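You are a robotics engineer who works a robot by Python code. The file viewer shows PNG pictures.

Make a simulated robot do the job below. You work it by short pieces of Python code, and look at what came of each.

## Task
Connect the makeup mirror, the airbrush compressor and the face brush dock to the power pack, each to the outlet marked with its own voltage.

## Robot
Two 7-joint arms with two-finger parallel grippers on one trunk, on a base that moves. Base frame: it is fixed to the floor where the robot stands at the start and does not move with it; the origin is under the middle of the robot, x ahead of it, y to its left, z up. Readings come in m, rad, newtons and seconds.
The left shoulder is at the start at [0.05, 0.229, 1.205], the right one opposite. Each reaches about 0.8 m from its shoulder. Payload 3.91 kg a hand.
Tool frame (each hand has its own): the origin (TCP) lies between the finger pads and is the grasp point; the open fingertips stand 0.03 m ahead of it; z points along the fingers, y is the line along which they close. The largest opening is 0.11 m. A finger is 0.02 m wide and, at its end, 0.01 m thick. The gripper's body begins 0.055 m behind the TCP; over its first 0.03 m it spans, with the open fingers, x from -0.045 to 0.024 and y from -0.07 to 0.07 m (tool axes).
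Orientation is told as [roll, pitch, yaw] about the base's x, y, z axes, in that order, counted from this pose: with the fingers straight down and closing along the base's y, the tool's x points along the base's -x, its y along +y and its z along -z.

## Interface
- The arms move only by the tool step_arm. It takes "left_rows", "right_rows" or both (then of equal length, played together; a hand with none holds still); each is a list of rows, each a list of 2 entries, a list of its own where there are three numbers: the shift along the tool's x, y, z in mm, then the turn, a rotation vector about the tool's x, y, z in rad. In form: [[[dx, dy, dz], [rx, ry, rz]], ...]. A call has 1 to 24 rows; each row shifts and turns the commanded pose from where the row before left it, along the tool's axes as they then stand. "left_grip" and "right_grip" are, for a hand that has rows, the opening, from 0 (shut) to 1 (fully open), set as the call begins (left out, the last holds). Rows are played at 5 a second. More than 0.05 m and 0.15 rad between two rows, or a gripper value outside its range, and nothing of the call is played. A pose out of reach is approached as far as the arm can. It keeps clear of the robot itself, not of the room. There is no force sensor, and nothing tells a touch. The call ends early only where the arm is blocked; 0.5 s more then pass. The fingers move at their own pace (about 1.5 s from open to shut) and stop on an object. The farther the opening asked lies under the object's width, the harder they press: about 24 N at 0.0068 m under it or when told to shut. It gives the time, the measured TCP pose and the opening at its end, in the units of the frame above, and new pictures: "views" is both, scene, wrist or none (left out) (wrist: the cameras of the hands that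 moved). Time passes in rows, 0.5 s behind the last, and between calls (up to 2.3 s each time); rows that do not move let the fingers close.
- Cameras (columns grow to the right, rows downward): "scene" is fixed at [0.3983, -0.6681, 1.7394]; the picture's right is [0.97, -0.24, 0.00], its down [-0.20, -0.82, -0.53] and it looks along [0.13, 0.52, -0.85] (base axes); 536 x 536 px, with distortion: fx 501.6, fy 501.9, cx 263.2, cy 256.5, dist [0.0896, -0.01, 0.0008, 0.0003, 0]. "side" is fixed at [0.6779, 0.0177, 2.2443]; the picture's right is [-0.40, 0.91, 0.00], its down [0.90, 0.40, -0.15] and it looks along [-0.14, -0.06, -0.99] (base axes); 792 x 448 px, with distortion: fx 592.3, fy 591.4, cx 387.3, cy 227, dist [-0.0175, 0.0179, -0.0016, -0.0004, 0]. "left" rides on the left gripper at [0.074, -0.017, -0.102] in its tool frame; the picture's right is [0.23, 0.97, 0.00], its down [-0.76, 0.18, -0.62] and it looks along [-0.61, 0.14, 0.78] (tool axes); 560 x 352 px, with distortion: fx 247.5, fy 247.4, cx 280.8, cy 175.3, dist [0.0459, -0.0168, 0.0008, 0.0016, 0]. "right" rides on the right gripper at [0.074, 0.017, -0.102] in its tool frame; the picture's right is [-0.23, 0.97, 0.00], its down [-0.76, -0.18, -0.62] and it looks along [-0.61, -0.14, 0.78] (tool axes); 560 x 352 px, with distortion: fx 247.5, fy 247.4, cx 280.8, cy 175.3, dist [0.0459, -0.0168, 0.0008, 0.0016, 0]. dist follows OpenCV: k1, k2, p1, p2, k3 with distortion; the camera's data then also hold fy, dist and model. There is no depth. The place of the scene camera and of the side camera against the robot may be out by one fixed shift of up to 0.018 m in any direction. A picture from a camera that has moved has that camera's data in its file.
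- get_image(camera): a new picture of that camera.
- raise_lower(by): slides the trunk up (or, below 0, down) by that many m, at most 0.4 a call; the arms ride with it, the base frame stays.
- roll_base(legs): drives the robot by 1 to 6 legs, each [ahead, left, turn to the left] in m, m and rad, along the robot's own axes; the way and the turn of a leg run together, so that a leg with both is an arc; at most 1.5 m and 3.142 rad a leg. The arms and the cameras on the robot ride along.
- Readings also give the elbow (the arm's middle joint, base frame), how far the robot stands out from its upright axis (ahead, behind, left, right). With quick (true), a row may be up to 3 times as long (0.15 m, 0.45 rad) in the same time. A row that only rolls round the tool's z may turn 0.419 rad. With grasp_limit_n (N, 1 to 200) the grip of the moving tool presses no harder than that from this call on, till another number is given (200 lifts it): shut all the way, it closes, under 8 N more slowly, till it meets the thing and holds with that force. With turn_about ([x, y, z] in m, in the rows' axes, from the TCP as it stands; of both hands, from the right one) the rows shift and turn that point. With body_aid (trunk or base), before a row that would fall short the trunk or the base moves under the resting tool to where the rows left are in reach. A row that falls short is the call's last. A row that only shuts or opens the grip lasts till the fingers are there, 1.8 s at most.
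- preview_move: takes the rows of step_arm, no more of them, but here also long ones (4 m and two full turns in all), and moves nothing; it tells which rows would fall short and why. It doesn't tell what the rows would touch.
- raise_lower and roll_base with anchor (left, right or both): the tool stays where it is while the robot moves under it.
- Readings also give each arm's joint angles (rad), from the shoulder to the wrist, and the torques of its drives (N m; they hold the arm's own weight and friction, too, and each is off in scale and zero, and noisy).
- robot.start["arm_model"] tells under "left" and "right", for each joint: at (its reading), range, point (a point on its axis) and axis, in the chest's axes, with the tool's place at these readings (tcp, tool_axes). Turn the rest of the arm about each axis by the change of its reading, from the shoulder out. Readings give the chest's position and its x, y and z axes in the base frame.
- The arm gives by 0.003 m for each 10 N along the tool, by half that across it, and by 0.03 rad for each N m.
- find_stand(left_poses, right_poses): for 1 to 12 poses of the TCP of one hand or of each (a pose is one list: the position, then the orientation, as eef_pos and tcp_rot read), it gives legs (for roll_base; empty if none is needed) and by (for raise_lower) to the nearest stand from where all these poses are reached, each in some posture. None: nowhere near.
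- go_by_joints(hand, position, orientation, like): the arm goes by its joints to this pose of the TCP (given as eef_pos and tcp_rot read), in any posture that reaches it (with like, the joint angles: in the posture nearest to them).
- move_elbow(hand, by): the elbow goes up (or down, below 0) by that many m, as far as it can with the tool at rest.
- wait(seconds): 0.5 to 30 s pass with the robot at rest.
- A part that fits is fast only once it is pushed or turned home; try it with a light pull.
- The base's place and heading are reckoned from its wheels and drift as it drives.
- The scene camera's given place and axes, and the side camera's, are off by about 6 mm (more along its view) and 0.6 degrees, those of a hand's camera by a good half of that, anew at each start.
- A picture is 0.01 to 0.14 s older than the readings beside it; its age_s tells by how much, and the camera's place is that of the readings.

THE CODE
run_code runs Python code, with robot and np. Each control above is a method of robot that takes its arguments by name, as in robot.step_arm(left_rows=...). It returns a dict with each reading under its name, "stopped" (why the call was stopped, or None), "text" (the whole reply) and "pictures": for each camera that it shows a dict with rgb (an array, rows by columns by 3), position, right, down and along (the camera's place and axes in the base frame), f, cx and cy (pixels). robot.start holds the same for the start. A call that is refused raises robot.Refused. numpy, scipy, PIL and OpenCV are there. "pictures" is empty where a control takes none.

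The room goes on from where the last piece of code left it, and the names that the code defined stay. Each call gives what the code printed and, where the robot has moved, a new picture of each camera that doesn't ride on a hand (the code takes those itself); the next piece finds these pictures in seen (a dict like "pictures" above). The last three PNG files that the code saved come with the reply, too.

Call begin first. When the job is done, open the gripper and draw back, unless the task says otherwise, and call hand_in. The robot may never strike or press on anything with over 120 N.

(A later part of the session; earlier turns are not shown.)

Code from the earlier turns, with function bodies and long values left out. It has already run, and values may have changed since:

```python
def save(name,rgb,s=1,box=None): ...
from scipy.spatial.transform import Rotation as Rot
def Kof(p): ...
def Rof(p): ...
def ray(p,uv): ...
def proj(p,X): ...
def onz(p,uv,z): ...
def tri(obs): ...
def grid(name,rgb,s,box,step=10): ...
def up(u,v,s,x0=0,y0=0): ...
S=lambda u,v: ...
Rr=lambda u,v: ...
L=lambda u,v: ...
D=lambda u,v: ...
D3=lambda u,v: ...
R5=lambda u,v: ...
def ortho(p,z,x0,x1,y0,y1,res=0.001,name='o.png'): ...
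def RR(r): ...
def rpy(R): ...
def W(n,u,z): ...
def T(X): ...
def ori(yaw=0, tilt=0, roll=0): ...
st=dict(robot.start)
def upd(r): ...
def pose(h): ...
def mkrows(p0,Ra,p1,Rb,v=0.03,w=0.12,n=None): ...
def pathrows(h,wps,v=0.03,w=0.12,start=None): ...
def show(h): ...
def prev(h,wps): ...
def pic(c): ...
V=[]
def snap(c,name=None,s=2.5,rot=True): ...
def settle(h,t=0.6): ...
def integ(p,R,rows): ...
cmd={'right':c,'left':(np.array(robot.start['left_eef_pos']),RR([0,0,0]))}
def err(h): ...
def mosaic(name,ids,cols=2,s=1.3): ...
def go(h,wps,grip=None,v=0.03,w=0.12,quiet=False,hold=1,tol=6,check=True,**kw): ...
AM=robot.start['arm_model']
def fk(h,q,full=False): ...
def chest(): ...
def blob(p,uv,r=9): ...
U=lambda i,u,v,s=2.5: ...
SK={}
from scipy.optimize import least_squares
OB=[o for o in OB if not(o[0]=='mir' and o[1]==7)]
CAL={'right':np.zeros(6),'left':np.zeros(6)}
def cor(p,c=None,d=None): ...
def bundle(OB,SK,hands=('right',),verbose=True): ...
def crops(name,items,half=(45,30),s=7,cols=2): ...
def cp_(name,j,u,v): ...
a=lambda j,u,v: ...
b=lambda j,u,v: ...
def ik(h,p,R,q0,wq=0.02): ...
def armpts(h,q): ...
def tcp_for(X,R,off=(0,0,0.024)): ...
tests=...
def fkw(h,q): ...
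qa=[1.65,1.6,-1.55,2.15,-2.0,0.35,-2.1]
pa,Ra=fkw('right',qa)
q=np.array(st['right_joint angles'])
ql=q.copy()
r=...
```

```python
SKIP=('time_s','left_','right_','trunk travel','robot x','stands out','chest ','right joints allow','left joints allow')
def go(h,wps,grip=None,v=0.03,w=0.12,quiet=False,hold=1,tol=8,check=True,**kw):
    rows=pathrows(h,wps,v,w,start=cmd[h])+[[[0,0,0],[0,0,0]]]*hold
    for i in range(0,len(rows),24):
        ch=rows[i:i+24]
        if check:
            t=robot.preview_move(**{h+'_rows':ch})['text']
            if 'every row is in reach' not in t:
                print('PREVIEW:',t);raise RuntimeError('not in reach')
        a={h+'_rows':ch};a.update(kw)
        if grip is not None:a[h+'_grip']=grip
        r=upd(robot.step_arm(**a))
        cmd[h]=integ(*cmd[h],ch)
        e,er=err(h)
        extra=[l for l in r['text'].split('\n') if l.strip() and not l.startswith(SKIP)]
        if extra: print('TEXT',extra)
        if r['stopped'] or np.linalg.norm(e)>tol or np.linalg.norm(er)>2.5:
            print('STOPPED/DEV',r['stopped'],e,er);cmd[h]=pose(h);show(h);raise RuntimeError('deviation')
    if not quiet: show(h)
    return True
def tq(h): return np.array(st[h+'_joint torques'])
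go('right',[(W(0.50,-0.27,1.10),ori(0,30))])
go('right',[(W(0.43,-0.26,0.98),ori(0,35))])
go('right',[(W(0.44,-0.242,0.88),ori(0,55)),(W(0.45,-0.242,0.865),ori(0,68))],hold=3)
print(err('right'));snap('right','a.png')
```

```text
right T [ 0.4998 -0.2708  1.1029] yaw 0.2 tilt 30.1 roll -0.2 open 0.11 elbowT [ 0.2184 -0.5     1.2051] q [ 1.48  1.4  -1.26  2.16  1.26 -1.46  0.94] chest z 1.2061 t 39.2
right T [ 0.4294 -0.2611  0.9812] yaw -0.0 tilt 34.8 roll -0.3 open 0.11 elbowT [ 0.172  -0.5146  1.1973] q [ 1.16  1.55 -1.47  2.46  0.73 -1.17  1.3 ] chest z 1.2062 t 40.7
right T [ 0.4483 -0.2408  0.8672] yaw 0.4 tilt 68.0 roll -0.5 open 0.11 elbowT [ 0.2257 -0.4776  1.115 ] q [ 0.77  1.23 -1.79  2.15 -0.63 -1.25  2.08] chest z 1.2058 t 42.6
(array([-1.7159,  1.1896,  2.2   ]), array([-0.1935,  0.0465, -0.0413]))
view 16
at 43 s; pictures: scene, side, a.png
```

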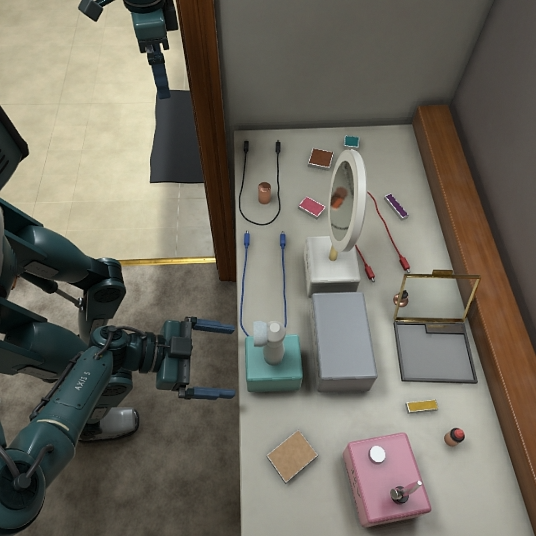

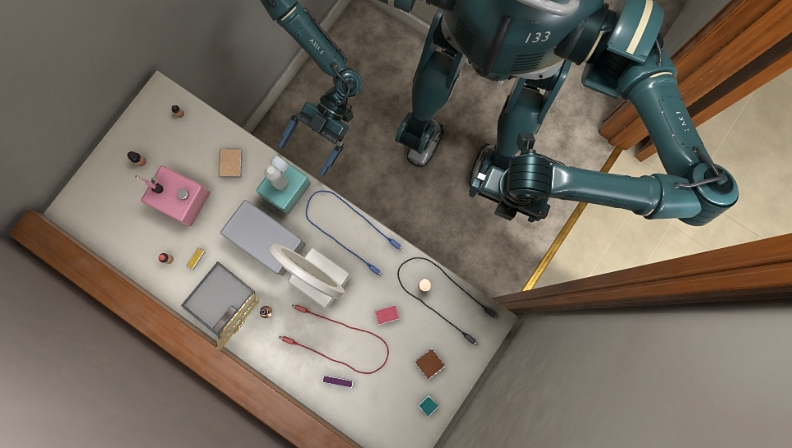

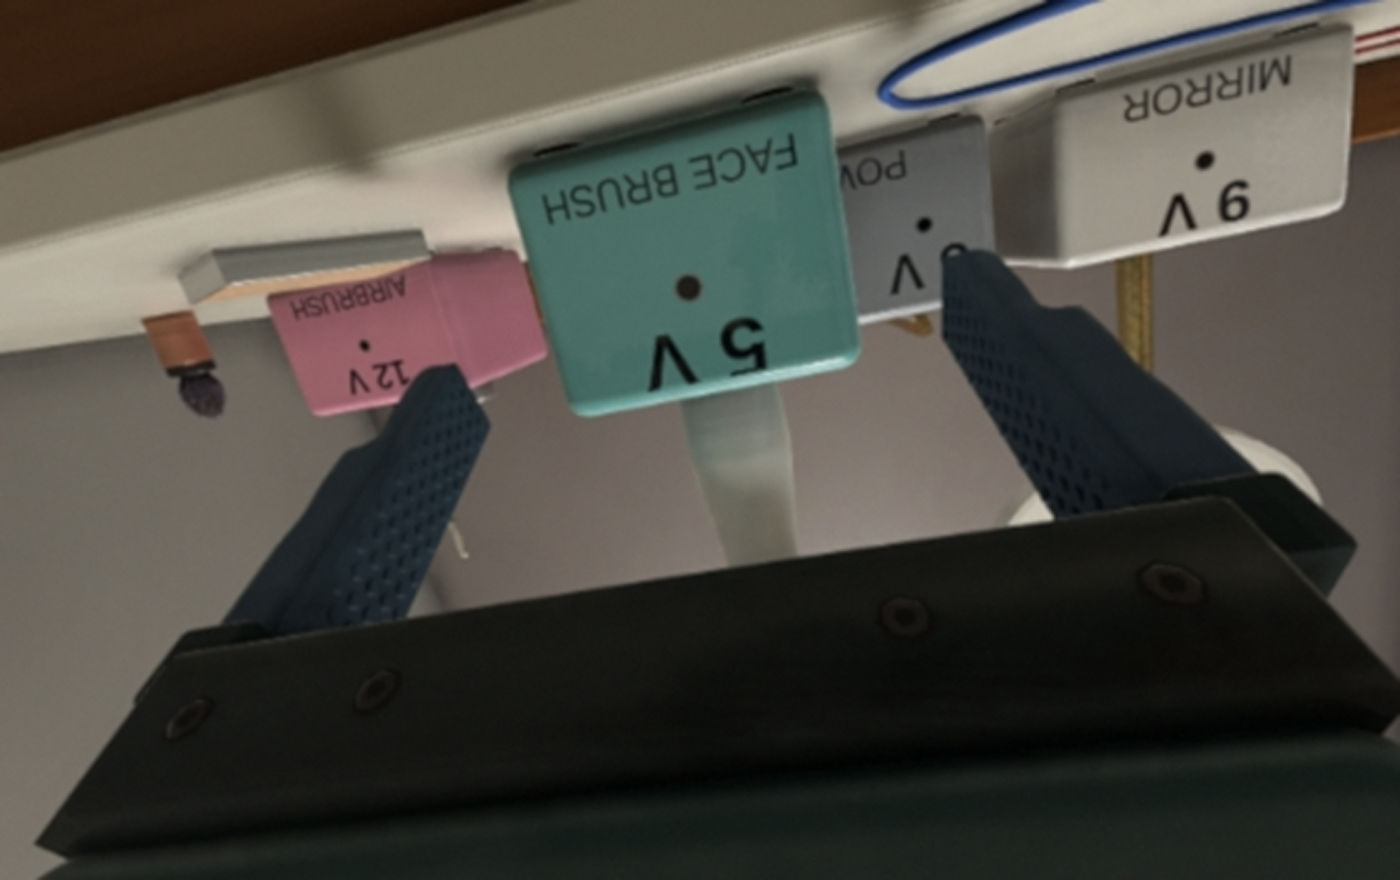

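```python
def addobs(i,keys=None,tol=4):
    p=V[i];out={}
    for k in (keys or SK):
        X=SK[k]
        if (X-p['position'])@p['along']<0.05: continue
        uv=proj(cor(p),X)[0];b=blob(p,uv)
        if b is None or np.linalg.norm(b[0]-uv)>tol: continue
        print(k,i,b[0],np.round(b[0]-uv,1));OB.append((k,i,b[0]))
addobs(16,['mir','p5','dock','comp'])
C,X=bundle(OB,SK,verbose=False);CAL.update(C);SK.update(X);print(C['right']*1000,{k:T(x) for k,x in X.items()})
MT={}
def mount(h):
    ps=[p for p in V if p['cam']==h]
    t=np.array([p['tcp'][1].T@(p['position']-p['tcp'][0]) for p in ps]);rs=Rot.from_matrix([p['tcp'][1].T@Rof(p).T for p in ps])
    MT[h]=(t.mean(0),rs.mean().as_matrix());print(t.mean(0),t.std(0),(rs*rs.mean().inv()).as_rotvec().std(0))
mount('right')
def ctcp(p):
    t,Rm=MT[p['cam']];R=Rof(p).T@Rm.T;return p['position']-R@t,R
print(T(ctcp(V[16])[0]),T(pose('right')[0]),T(cmd['right'][0]),T(fkw('right',st['right_joint angles'])[0]))
def resync(h):
    p=pic(h);p['cam']=h
    cmd[h]=ctcp(p) if h in MT else pose(h)
resync('right')
go('right',[(W(0.49,-0.2417,0.85),ori(0,68)),(W(0.537,-0.2417,0.845),None)],v=0.015,hold=2)
t0=tq('right');print(t0)
go('right',[],grip=0.0,hold=6);t1=tq('right');print(t1);snap('right','a.png')
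```

```text
mir 16 [481.4891  63.8133] [0.5 1.6]
p5 16 [369.1984  89.4174] [0.8 1.3]
dock 16 [274.9244 114.6927] [1.3 1.6]
comp 16 [145.3804 137.8131] [0.6 0.1]
[ 2.859  -1.7629  4.3632 -0.165  -1.0016  0.4879] {'comp': array([ 0.6653, -0.4484,  0.8427]), 'dock': array([ 0.4981, -0.242 ,  0.8424]), 'mir': array([ 0.6287, -0.0409,  0.8424]), 'p5': array([ 0.6279, -0.1506,  0.8424]), 'p9': array([ 0.6277, -0.2057,  0.8423])}
[ 0.0737  0.018  -0.1014] [0.0007 0.001  0.0005] [0.0008 0.0014 0.001 ]
[ 0.4485 -0.2421  0.8675] [ 0.4483 -0.2408  0.8672] [ 0.45  -0.242  0.865] [ 0.4493 -0.2425  0.8666]
right T [ 0.5377 -0.2418  0.8427] yaw 0.5 tilt 68.0 roll -0.5 open 0.11 elbowT [ 0.2614 -0.4539  1.1011] q [ 0.88  1.1  -1.76  1.86 -0.51 -1.05  2.09] chest z 1.2031 t 44.7
[ 7.92  4.96  4.82  1.7  -0.56 -0.42 -0.11]
right T [ 0.5375 -0.2436  0.8444] yaw 0.4 tilt 68.0 roll -0.6 open 0.085 elbowT [ 0.2587 -0.4573  1.1007] q [ 0.88  1.1  -1.75  1.87 -0.51 -1.05  2.09] chest z 1.2031 t 46.5
[ 8.02  3.3   4.5   2.45 -0.76  0.12 -0.07]
view 17
at 47 s; pictures: scene, side, a.png
```

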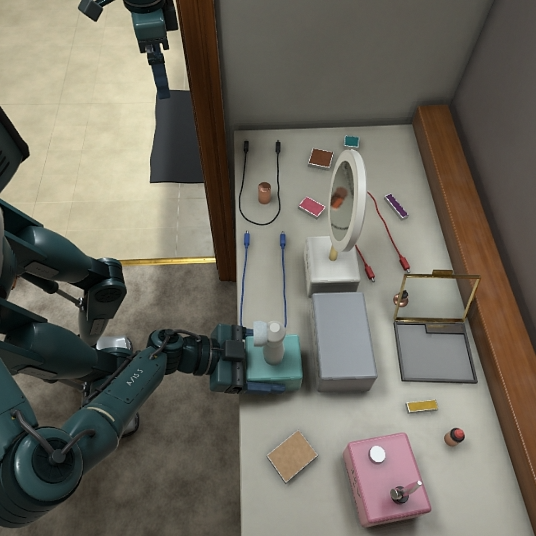

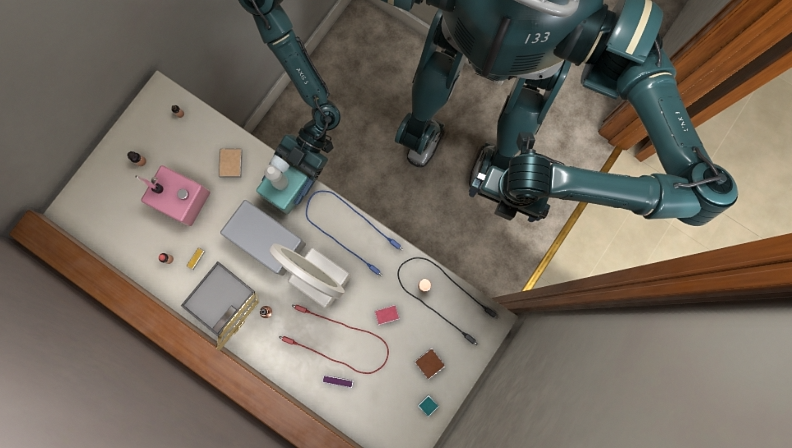

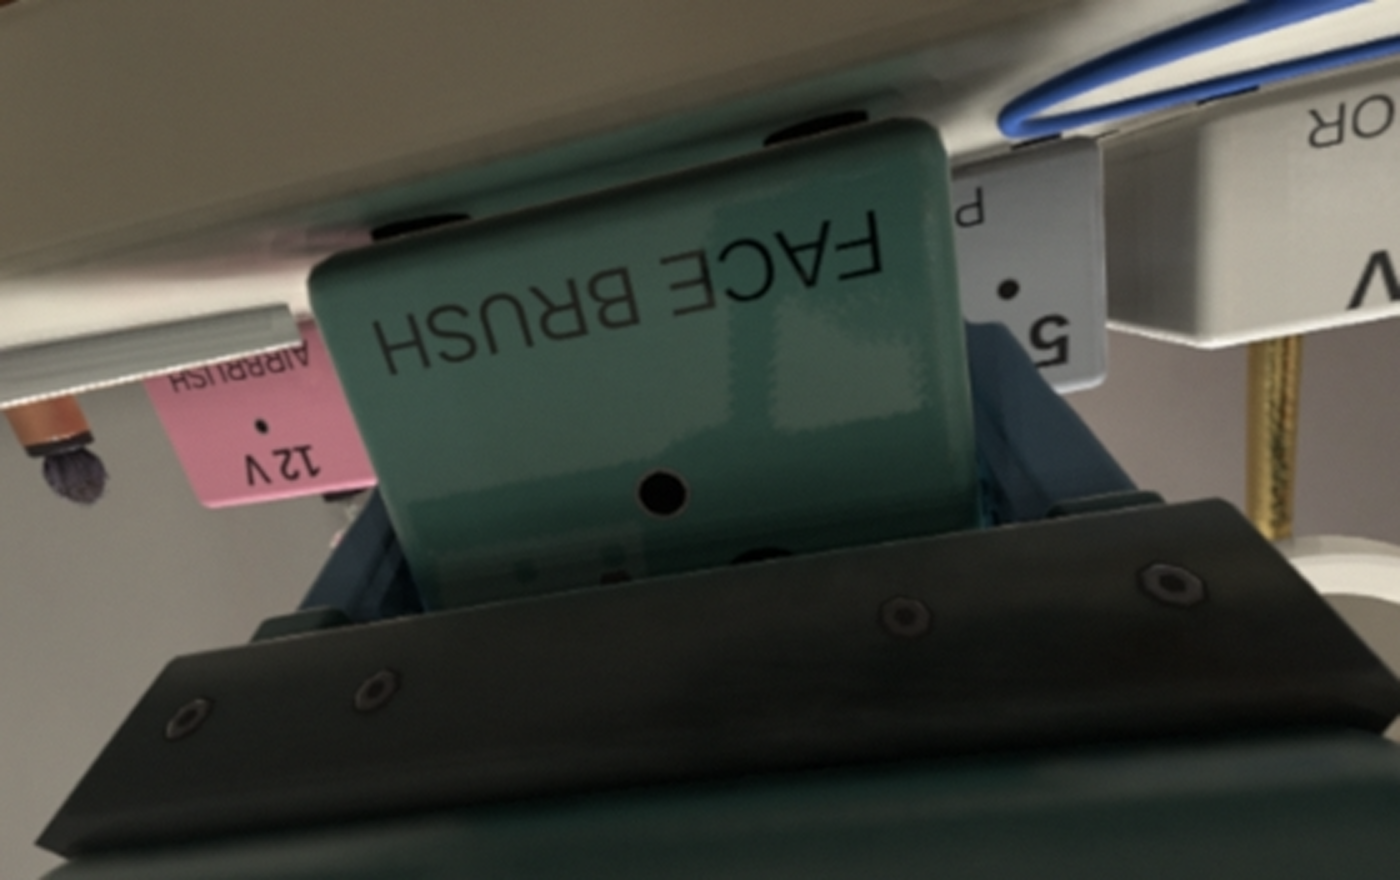

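```python
def rel(h,dn=0,du=0,dz=0,**kw): return go(h,[(cmd[h][0]+W(dn,du,dz),None)],**kw)
def wrench(h,dt):
    cp,cR=chest();a,B,pts,ax=fk(h,st[h+'_joint angles'],True)
    J=np.array([np.r_[np.cross(ax[i],a-pts[i]),ax[i]] for i in range(7)])
    F=np.linalg.lstsq(J[:,:3],dt,rcond=None)[0]
    return T(F)
rel('right',dz=0.008,v=0.004,hold=2);t2=tq('right');print(t2,wrench('right',t2-t0));snap('right','a.png')
```

```text
right T [ 0.5383 -0.2437  0.8517] yaw 0.1 tilt 68.0 roll -0.3 open 0.085 elbowT [ 0.2583 -0.4595  1.1039] q [ 0.89  1.12 -1.74  1.89 -0.49 -1.05  2.06] chest z 1.2032 t 48.1
[ 6.61  3.72  3.64  1.31 -0.43 -0.37  0.08] [ 1.8368  1.364  -4.6321]
view 18
at 48 s; pictures: scene, side, a.png
```

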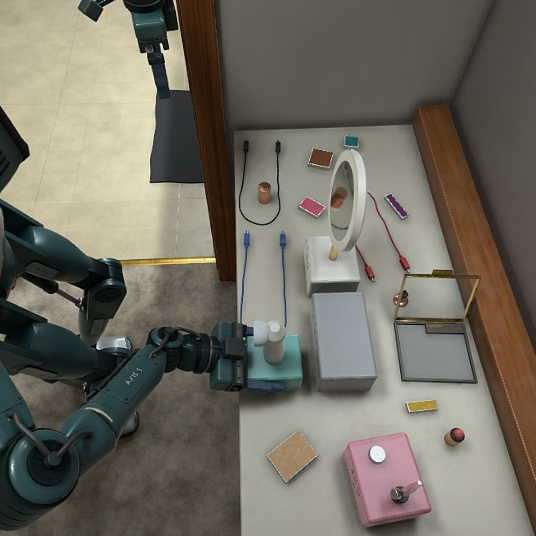

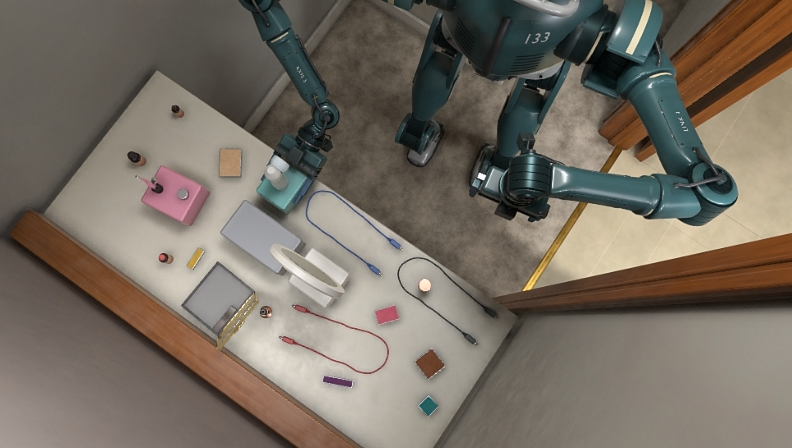

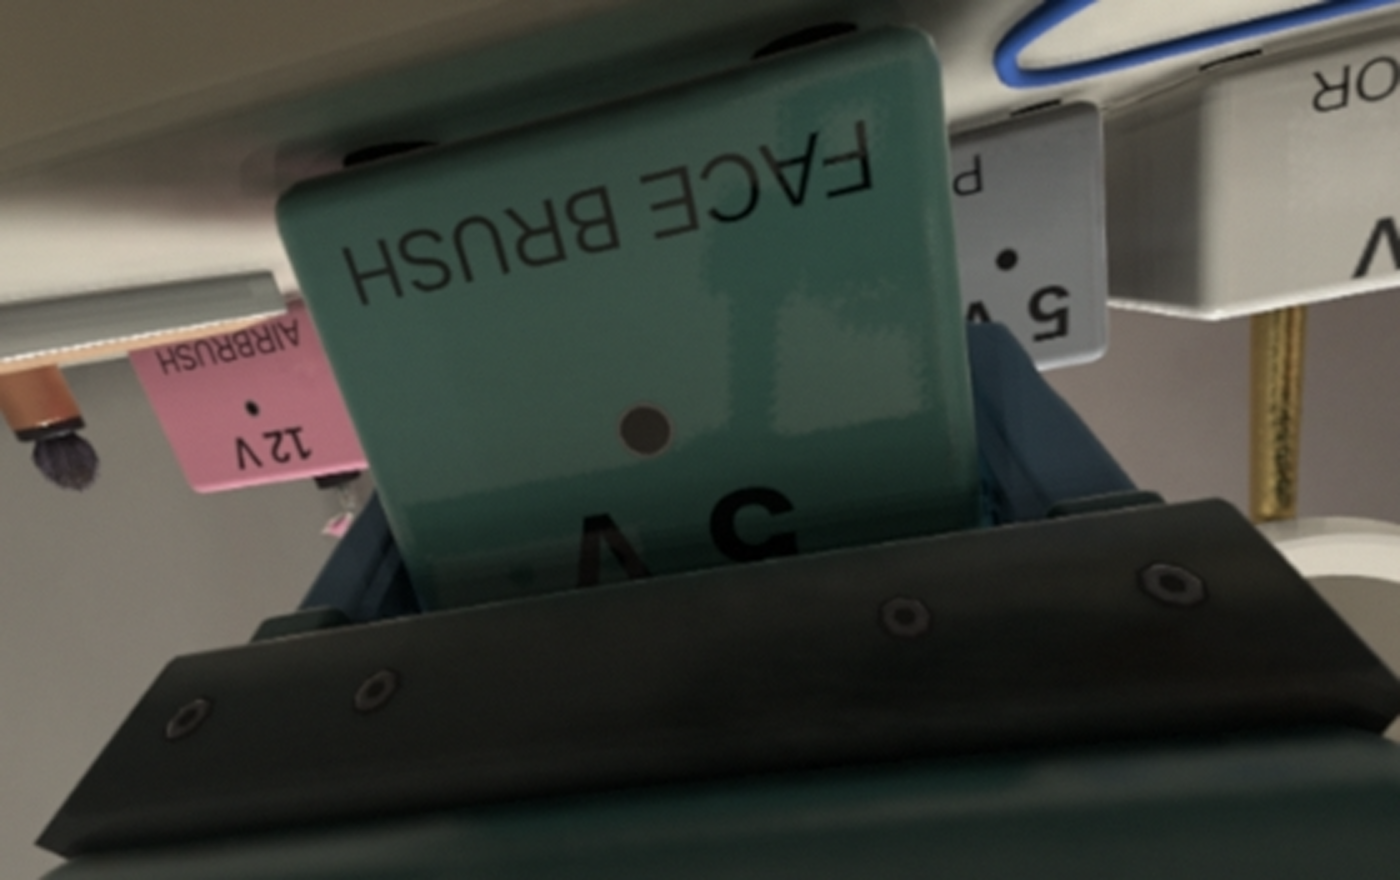

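```python
print(st['text'])
def onplane(p,uv,X0,nrm):
    o,d=ray(p,uv);return o+d*((X0-o)@nrm)/(d@nrm)
NN=W(1,0,0)
def dockpos(i,uv0):
    b=blob(V[i],uv0,r=16);return b[0],T(onplane(cor(V[i]),b[0],SK['dock'],NN))
print(dockpos(17,(265,197)),dockpos(18,(258,172)))
rel('right',du=-0.003,v=0.002,hold=1);t3=tq('right');print(t3,wrench('right',t3-t2),err('right'));snap('right','a.png')
print(dockpos(19,(258,172)),T(ctcp(V[18])[0]),T(ctcp(V[19])[0]))
```

```text
time_s: 48.1
left_eef_pos: [0.3965, 0.1302, 1.1589]
left_tcp_rot: [0.001, 0.0, 0.002]
left_opening: 0.1099
left_joint angles: [1.913, 0.67, -1.506, 1.901, -1.223, 1.74, -1.873]
left_joint torques: [12.3, -0.92, 6.17, -1.16, 0.08, 0.1, 0.05]
left_elbow: [0.2908, 0.4053, 1.2916]
right_eef_pos: [0.4834, -0.3398, 0.8517]
right_tcp_rot: [-0.006, -1.186, -0.186]
right_opening: 0.085
right_joint angles: [0.892, 1.119, -1.744, 1.892, -0.487, -1.051, 2.063]
right_joint torques: [6.61, 3.72, 3.64, 1.31, -0.43, -0.37, 0.08]
right_elbow: [0.1681, -0.4996, 1.1039]
right joints allow a turn about the tool's z of: [1.047, -5.411]
trunk travel left (down, up): [-0.423, 0.08]
robot x, y, heading: [-0.003, -0.002, -0.003]
stands out: [0.524, 0.295, 0.466, 0.565]
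chest position: [-0.0005, -0.0016, 1.2032]
chest axes: [[1.0, 0.0, 0.0], [0.0, 1.0, -0.0001], [0.0, 0.0001, 1.0]]
(array([264.5275, 197.1194]), array([ 0.4981, -0.2414,  0.8402])) (array([257.6161, 171.6958]), array([ 0.4981, -0.241 ,  0.842 ]))
right T [ 0.5381 -0.2438  0.8517] yaw 0.4 tilt 67.9 roll -0.2 open 0.085 elbowT [ 0.2577 -0.4612  1.105 ] q [ 0.89  1.12 -1.74  1.89 -0.49 -1.04  2.06] chest z 1.2025 t 48.9
[ 6.19  6.91  3.72 -0.46 -0.16 -0.84  0.13] [-0.5229 -5.3101  0.6751] (array([ 1.1301,  0.8879, -1.3002]), array([-0.0864,  0.1042,  0.2243]))
view 19
(array([257.6493, 171.7375]), array([ 0.4981, -0.2414,  0.8411])) [ 0.5388 -0.2431  0.8531] [ 0.5383 -0.2432  0.8521]
at 49 s; pictures: scene, side, a.png
```

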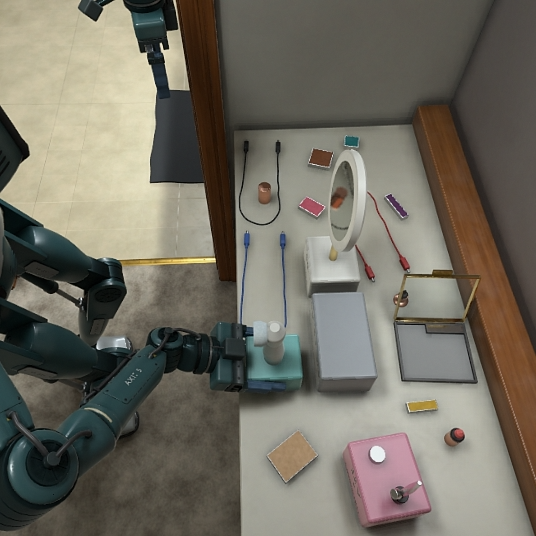

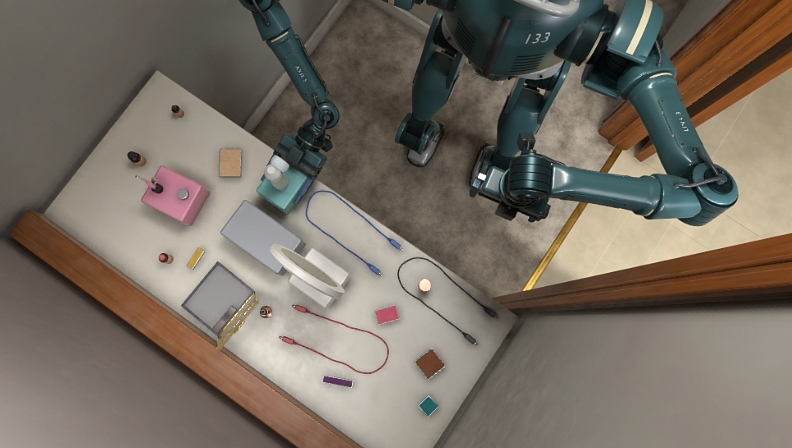

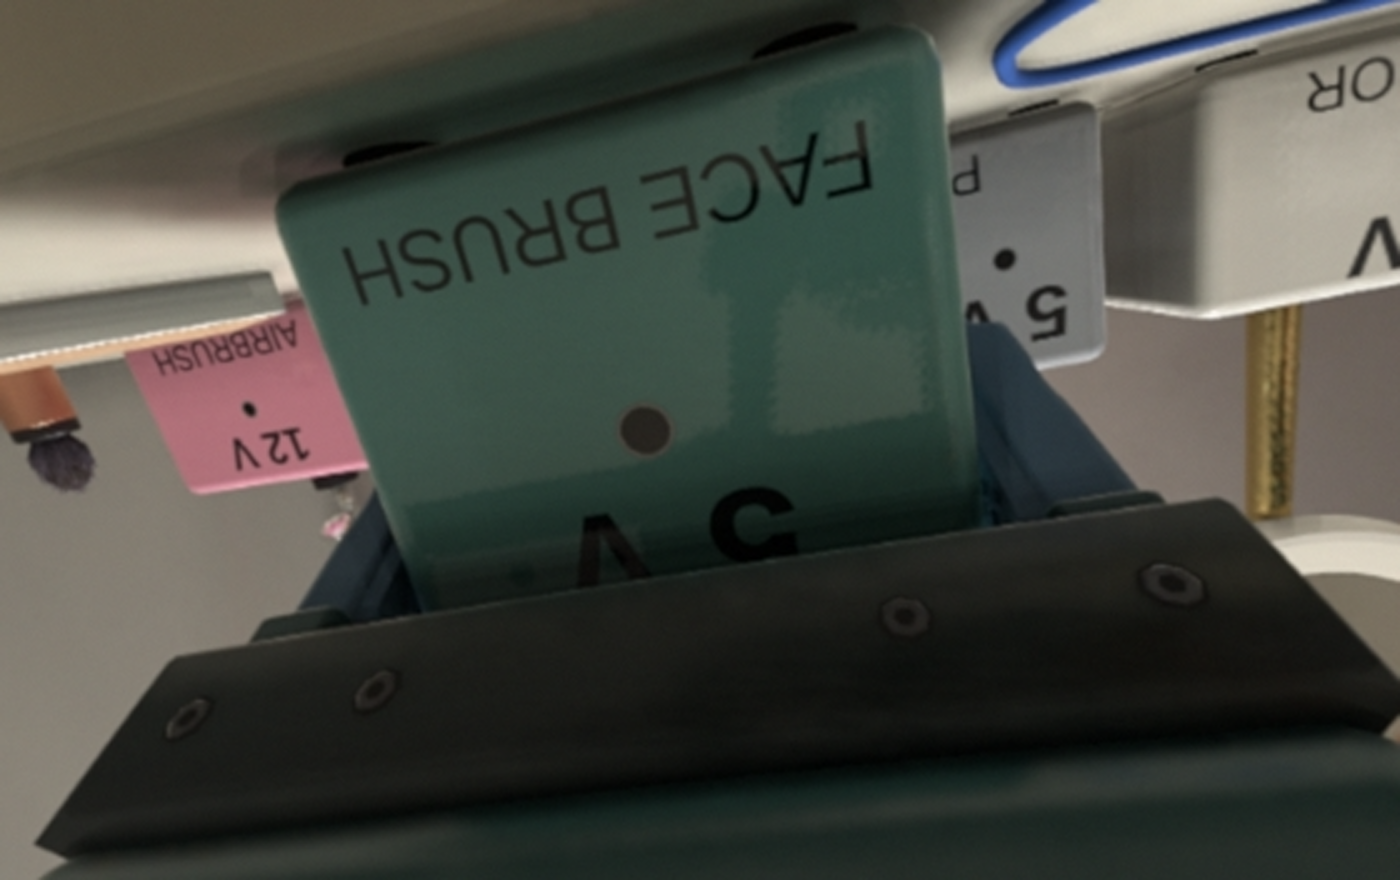

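```python
def look(h):
    p=pic(h);p['tcp']=pose(h);p['cam']=h;V.append(p);return len(V)-1
for k in range(4):
    rel('right',du=-0.002,v=0.002,hold=1,quiet=True);i=look('right');F=wrench('right',tq('right')-t0)
    b=blob(V[i],proj(cor(V[i]),SK['p5'])[0])
    print(i,'F',F,'err',err('right')[0],'dock',dockpos(i,(258,172)),'cam tcp',T(ctcp(V[i])[0]),'p5 px',b and b[0],b and b[0]-proj(cor(V[i]),SK['p5'])[0],st['right_opening'])
    if abs(F[1])>17: break
save('a.png',V[-1]['rgb'],2.5)
```

```text
20 F [-0.8523 -5.8194 -3.818 ] err [ 1.0694  2.6726 -1.2003] dock (array([257.6625, 171.7495]), array([ 0.4981, -0.2416,  0.8411])) cam tcp [ 0.5382 -0.2433  0.8522] p5 px [401.3859 103.2288] [ 0.215  -1.7281] 0.085
21 F [ 3.7552 -5.0379 -5.0862] err [ 0.9464  2.1044 -1.0003] dock (array([257.6772, 171.7845]), array([ 0.4981, -0.2447,  0.8416])) cam tcp [ 0.5375 -0.2462  0.8525] p5 px [404.9337 102.575 ] [ 0.4662 -0.8366] 0.085
22 F [-0.91   -6.1438 -3.2896] err [0.4043 4.8156 1.1997] dock (array([257.7114, 171.8688]), array([ 0.4981, -0.2453,  0.8413])) cam tcp [ 0.5376 -0.2469  0.8521] p5 px [405.7071 101.7806] [ 0.5129 -1.5919] 0.085
23 F [ 0.5374 -5.696  -3.4229] err [0.6171 2.479  0.5996] dock (array([257.7263, 171.9188]), array([ 0.4981, -0.2502,  0.8411])) cam tcp [ 0.5374 -0.2517  0.8518] p5 px [410.3498 101.1679] [-1.9074 -1.6218] 0.085
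at 52 s; pictures: scene, side, a.png
```

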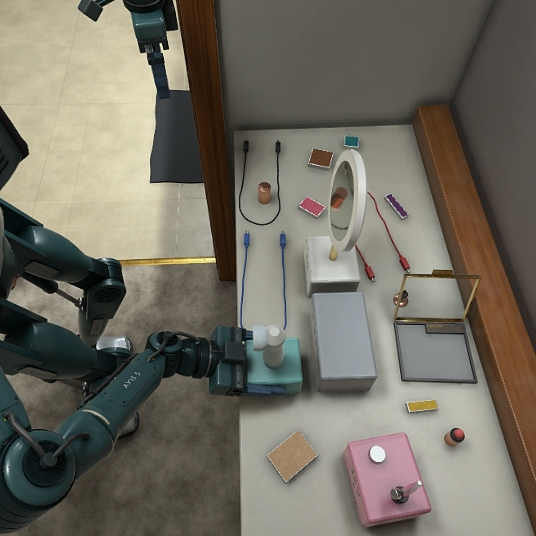

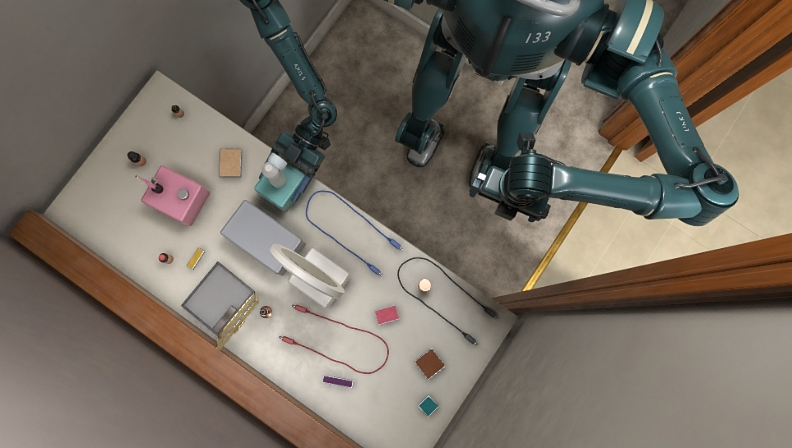

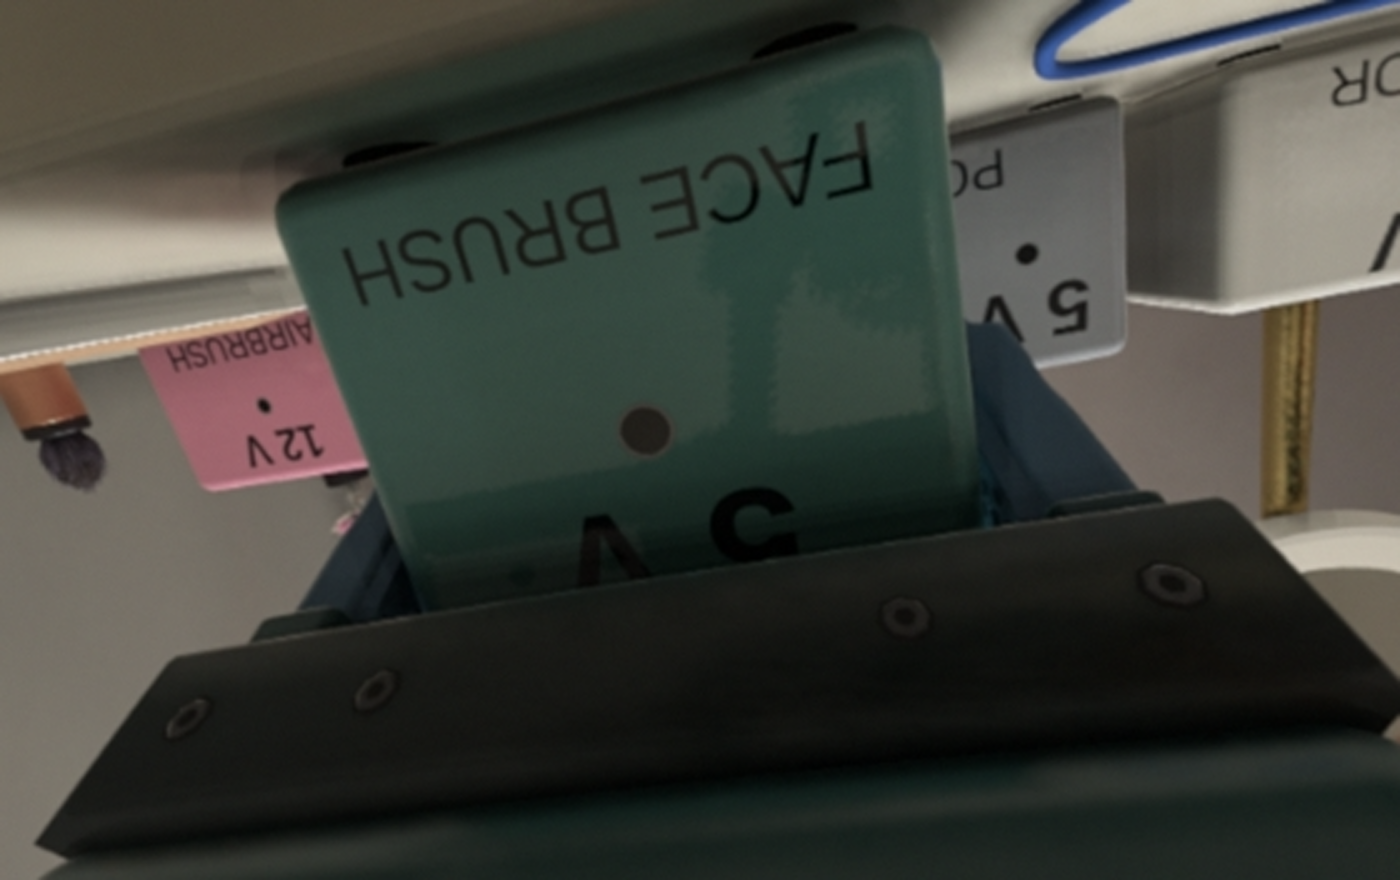

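```python
print('table edge',[T(onz(cor(V[4]),up(u,v,2.5),0.80)) for u,v in [(300,222),(700,120),(1000,42)]])
rel('right',du=-0.032,dn=-0.004,v=0.005,hold=2);i=look('right');print(wrench('right',tq('right')-t0),err('right'),dockpos(i,(258,172)),T(ctcp(V[i])[0]))
save('a.png',V[-1]['rgb'],2)
rel('right',dz=-0.007,v=0.003,hold=2);i=look('right');print(wrench('right',tq('right')-t0),err('right'),T(ctcp(V[i])[0]))
save('b.png',V[-1]['rgb'],2)
```

```text
table edge [array([ 0.4819, -0.0761,  0.8   ]), array([0.4819, 0.0315, 0.8   ]), array([0.4827, 0.1002, 0.8   ])]
right T [ 0.5339 -0.2827  0.853 ] yaw 0.4 tilt 68.1 roll -0.2 open 0.085 elbowT [ 0.2399 -0.4807  1.1208] q [ 0.88  1.22 -1.76  1.88 -0.57 -0.96  2.15] chest z 1.2059 t 53.8
[ 1.4842 -5.3163 -5.2907] (array([ 0.9088,  2.0152, -0.0009]), array([-0.0641, -0.0676,  0.2201])) (array([257.7717, 172.0062]), array([ 0.4981, -0.2825,  0.8438])) [ 0.5335 -0.283   0.8536]
right T [ 0.534  -0.283   0.8529] yaw 0.3 tilt 68.2 roll -0.1 open 0.0849 elbowT [ 0.2404 -0.4735  1.1191] q [ 0.88  1.21 -1.76  1.87 -0.57 -0.96  2.16] chest z 1.205 t 54.9
[  4.3758  -4.9723 -17.0335] (array([0.9649, 1.7203, 6.8998]), array([-0.021 , -0.182 ,  0.2117])) [ 0.5332 -0.2833  0.8528]
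at 55 s; pictures: scene, side, a.png, b.png
```

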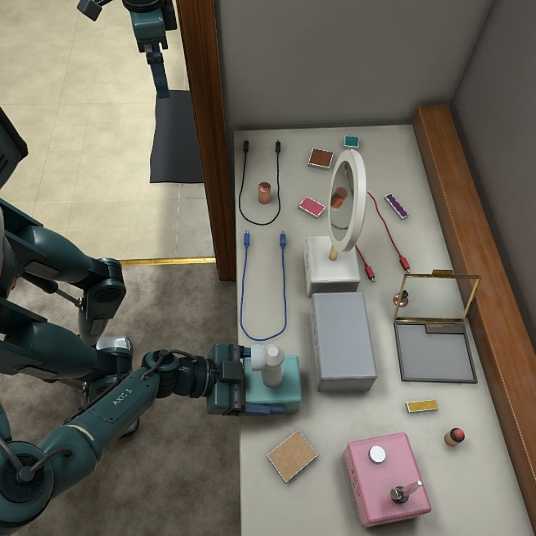

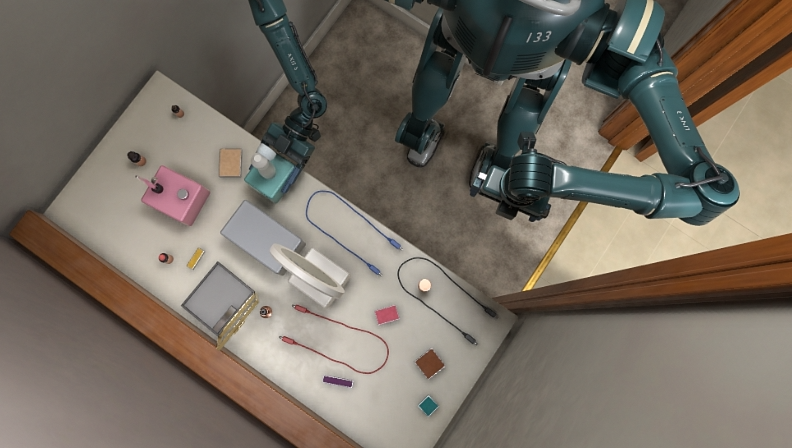

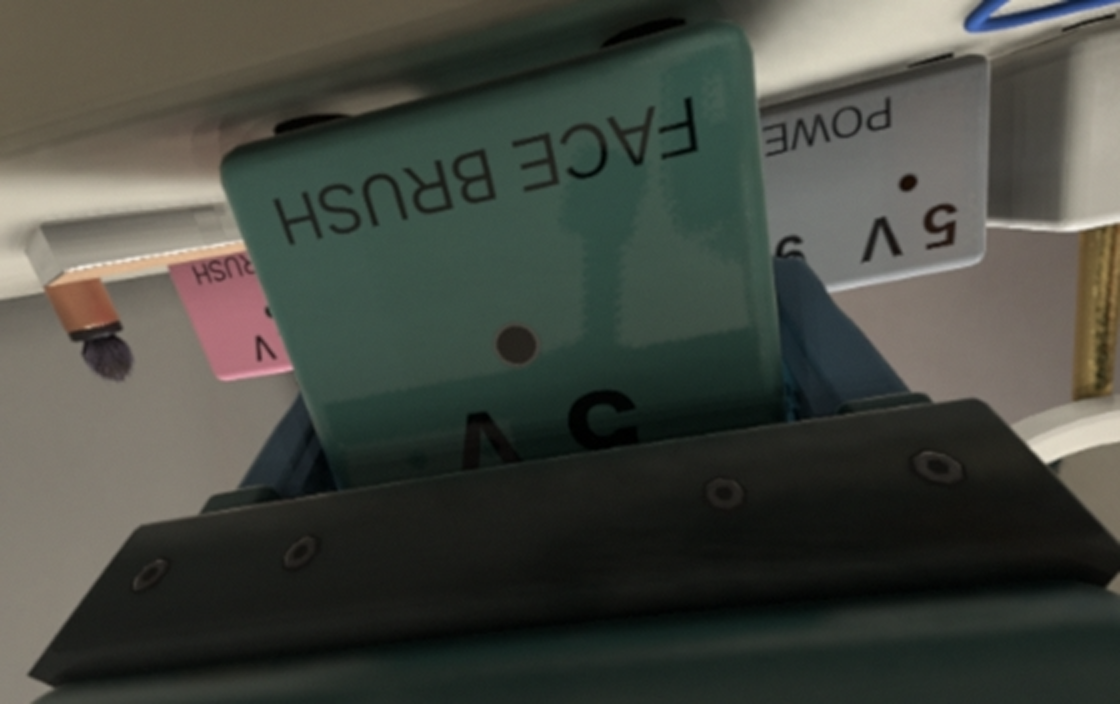

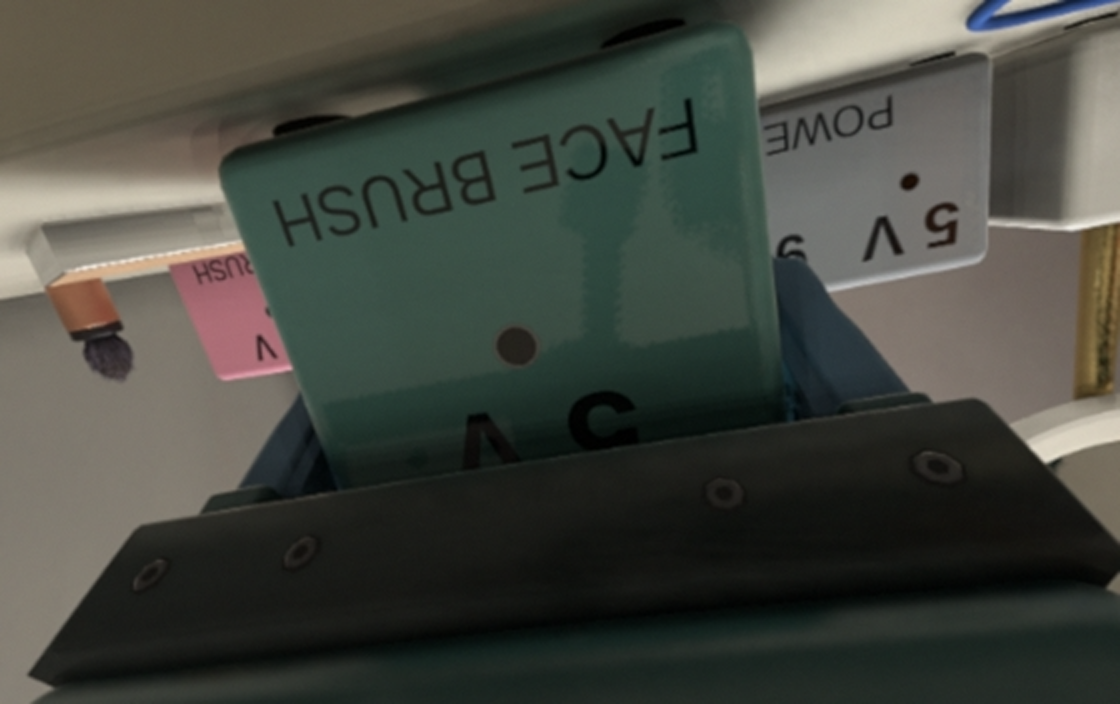

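```python
rel('right',dz=0.007,v=0.004,hold=1);i=look('right');print(wrench('right',tq('right')-t0),err('right')[0],dockpos(i,(258,172)),T(ctcp(V[i])[0]))
for k in range(2):
    rel('right',dz=0.003,v=0.003,hold=1);i=look('right');print(wrench('right',tq('right')-t0),err('right')[0],dockpos(i,(258,170)),T(ctcp(V[i])[0]))
save('a.png',V[-1]['rgb'],2)
```

```text
right T [ 0.534  -0.283   0.8529] yaw 0.3 tilt 68.2 roll -0.1 open 0.0849 elbowT [ 0.2379 -0.4775  1.1216] q [ 0.88  1.22 -1.76  1.87 -0.57 -0.96  2.15] chest z 1.2047 t 55.6
[ 2.2767 -3.9298 -5.8961] [ 0.9647  1.7204 -0.1009] (array([257.8236, 172.7597]), array([ 0.4981, -0.2829,  0.8432])) [ 0.5332 -0.2834  0.8528]
right T [ 0.5337 -0.2843  0.8538] yaw 0.4 tilt 68.1 roll 0.1 open 0.0849 elbowT [ 0.2414 -0.479   1.1218] q [ 0.88  1.22 -1.76  1.88 -0.58 -0.96  2.15] chest z 1.2048 t 56.3
Traceback (most recent call last):
  File "code22", line 4, in <module>
    rel('right',dz=0.003,v=0.003,hold=1);i=look('right');print(wrench('right',tq('right')-t0),err('right')[0],dockpos(i,(258,170)),T(ctcp(V[i])[0]))
                                                                                                              ~~~~~~~^^^^^^^^^^^^^
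  File "code19", line 7, in dockpos
    b=blob(V[i],uv0,r=16);return b[0],T(onplane(cor(V[i]),b[0],SK['dock'],NN))
                                 ~^^^
TypeError: 'NoneType' object is not subscriptable
at 56 s; pictures: scene, side
```

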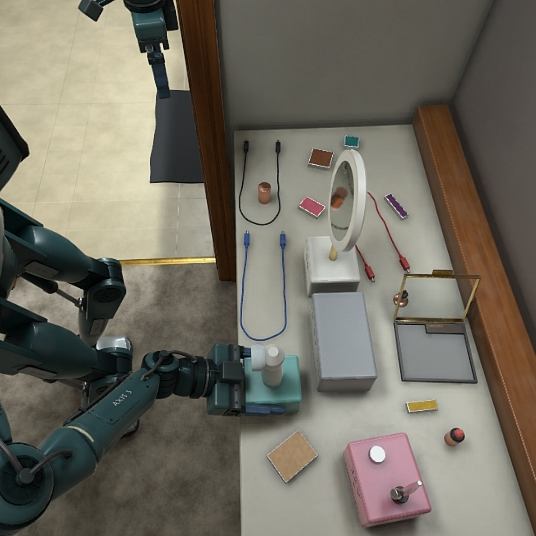

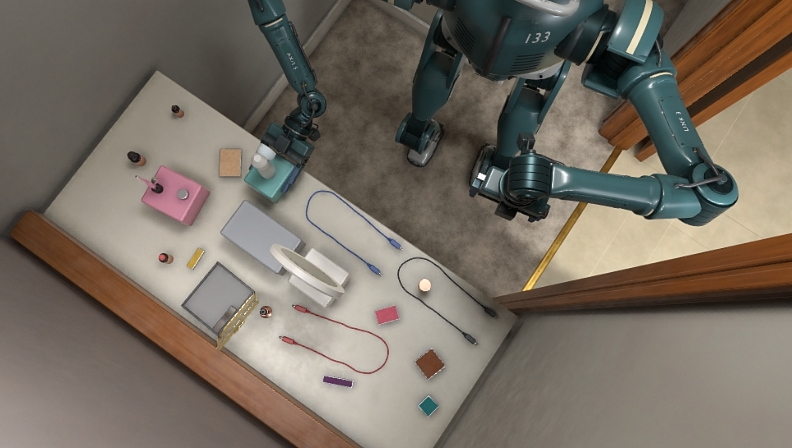

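```python
print(wrench('right',tq('right')-t0),err('right')[0],T(ctcp(V[-1])[0]),st['right_opening'])
mosaic('a.png',[17,18,len(V)-2,len(V)-1])
for i in [17,18,len(V)-2,len(V)-1]: print(V[i]['age_s'])
```

```text
[-0.9428 -4.2874  2.2292] [ 0.7159  0.3501 -2.2012] [ 0.5334 -0.2838  0.852 ] 0.0849
0.039
0.032
0.036
0.033
at 56 s; pictures: a.png
```

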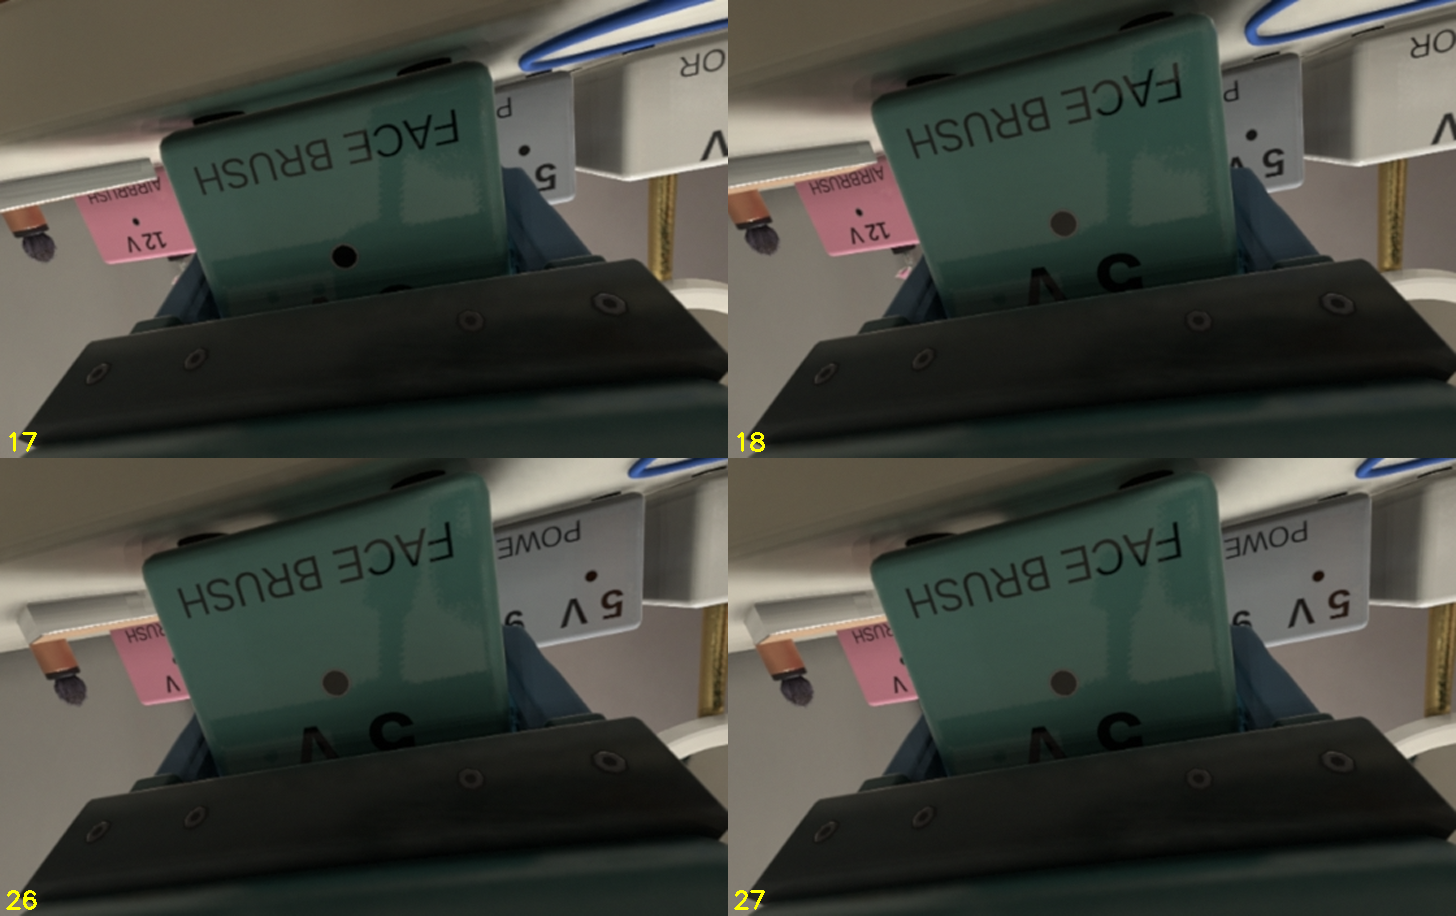

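```python
def grip(h,g,extra=0.8,**kw):
    r=upd(robot.step_arm(**{h+'_rows':[[[0,0,0],[0,0,0]]],h+'_grip':g},**kw))
    t=r['time_s'];o=r[h+'_opening']
    if extra: upd(robot.wait(seconds=extra))
    print('grip',g,'t',t,o,'->',st[h+'_opening'])
rel('right',dz=-0.003,quiet=True)
grip('right',1.0)
rel('right',dn=-0.09,dz=0.015,v=0.02,hold=2);i=look('right');save('a.png',V[i]['rgb'],2)
go('right',[(W(0.45,-0.17,0.90),ori(0,45)),(W(0.53,-0.13,0.90),ori(-15,25))],hold=3);i=look('right');save('b.png',V[i]['rgb'],2.5);print(i)
```

```text
grip 1.0 t 57.6 0.1099 -> 0.1099
right T [ 0.444  -0.2864  0.8657] yaw -0.3 tilt 67.6 roll 0.2 open 0.1099 elbowT [ 0.2013 -0.4998  1.1418] q [ 0.74  1.36 -1.79  2.14 -0.7  -1.14  2.17] chest z 1.2049 t 59.9
right T [ 0.5335 -0.1294  0.8955] yaw -15.0 tilt 24.7 roll -0.1 open 0.1099 elbowT [ 0.3415 -0.3827  1.1155] q [ 1.2   0.81 -1.53  1.83  0.83 -1.4   1.56] chest z 1.2003 t 62.2
29
at 62 s; pictures: scene, side, a.png, b.png
```

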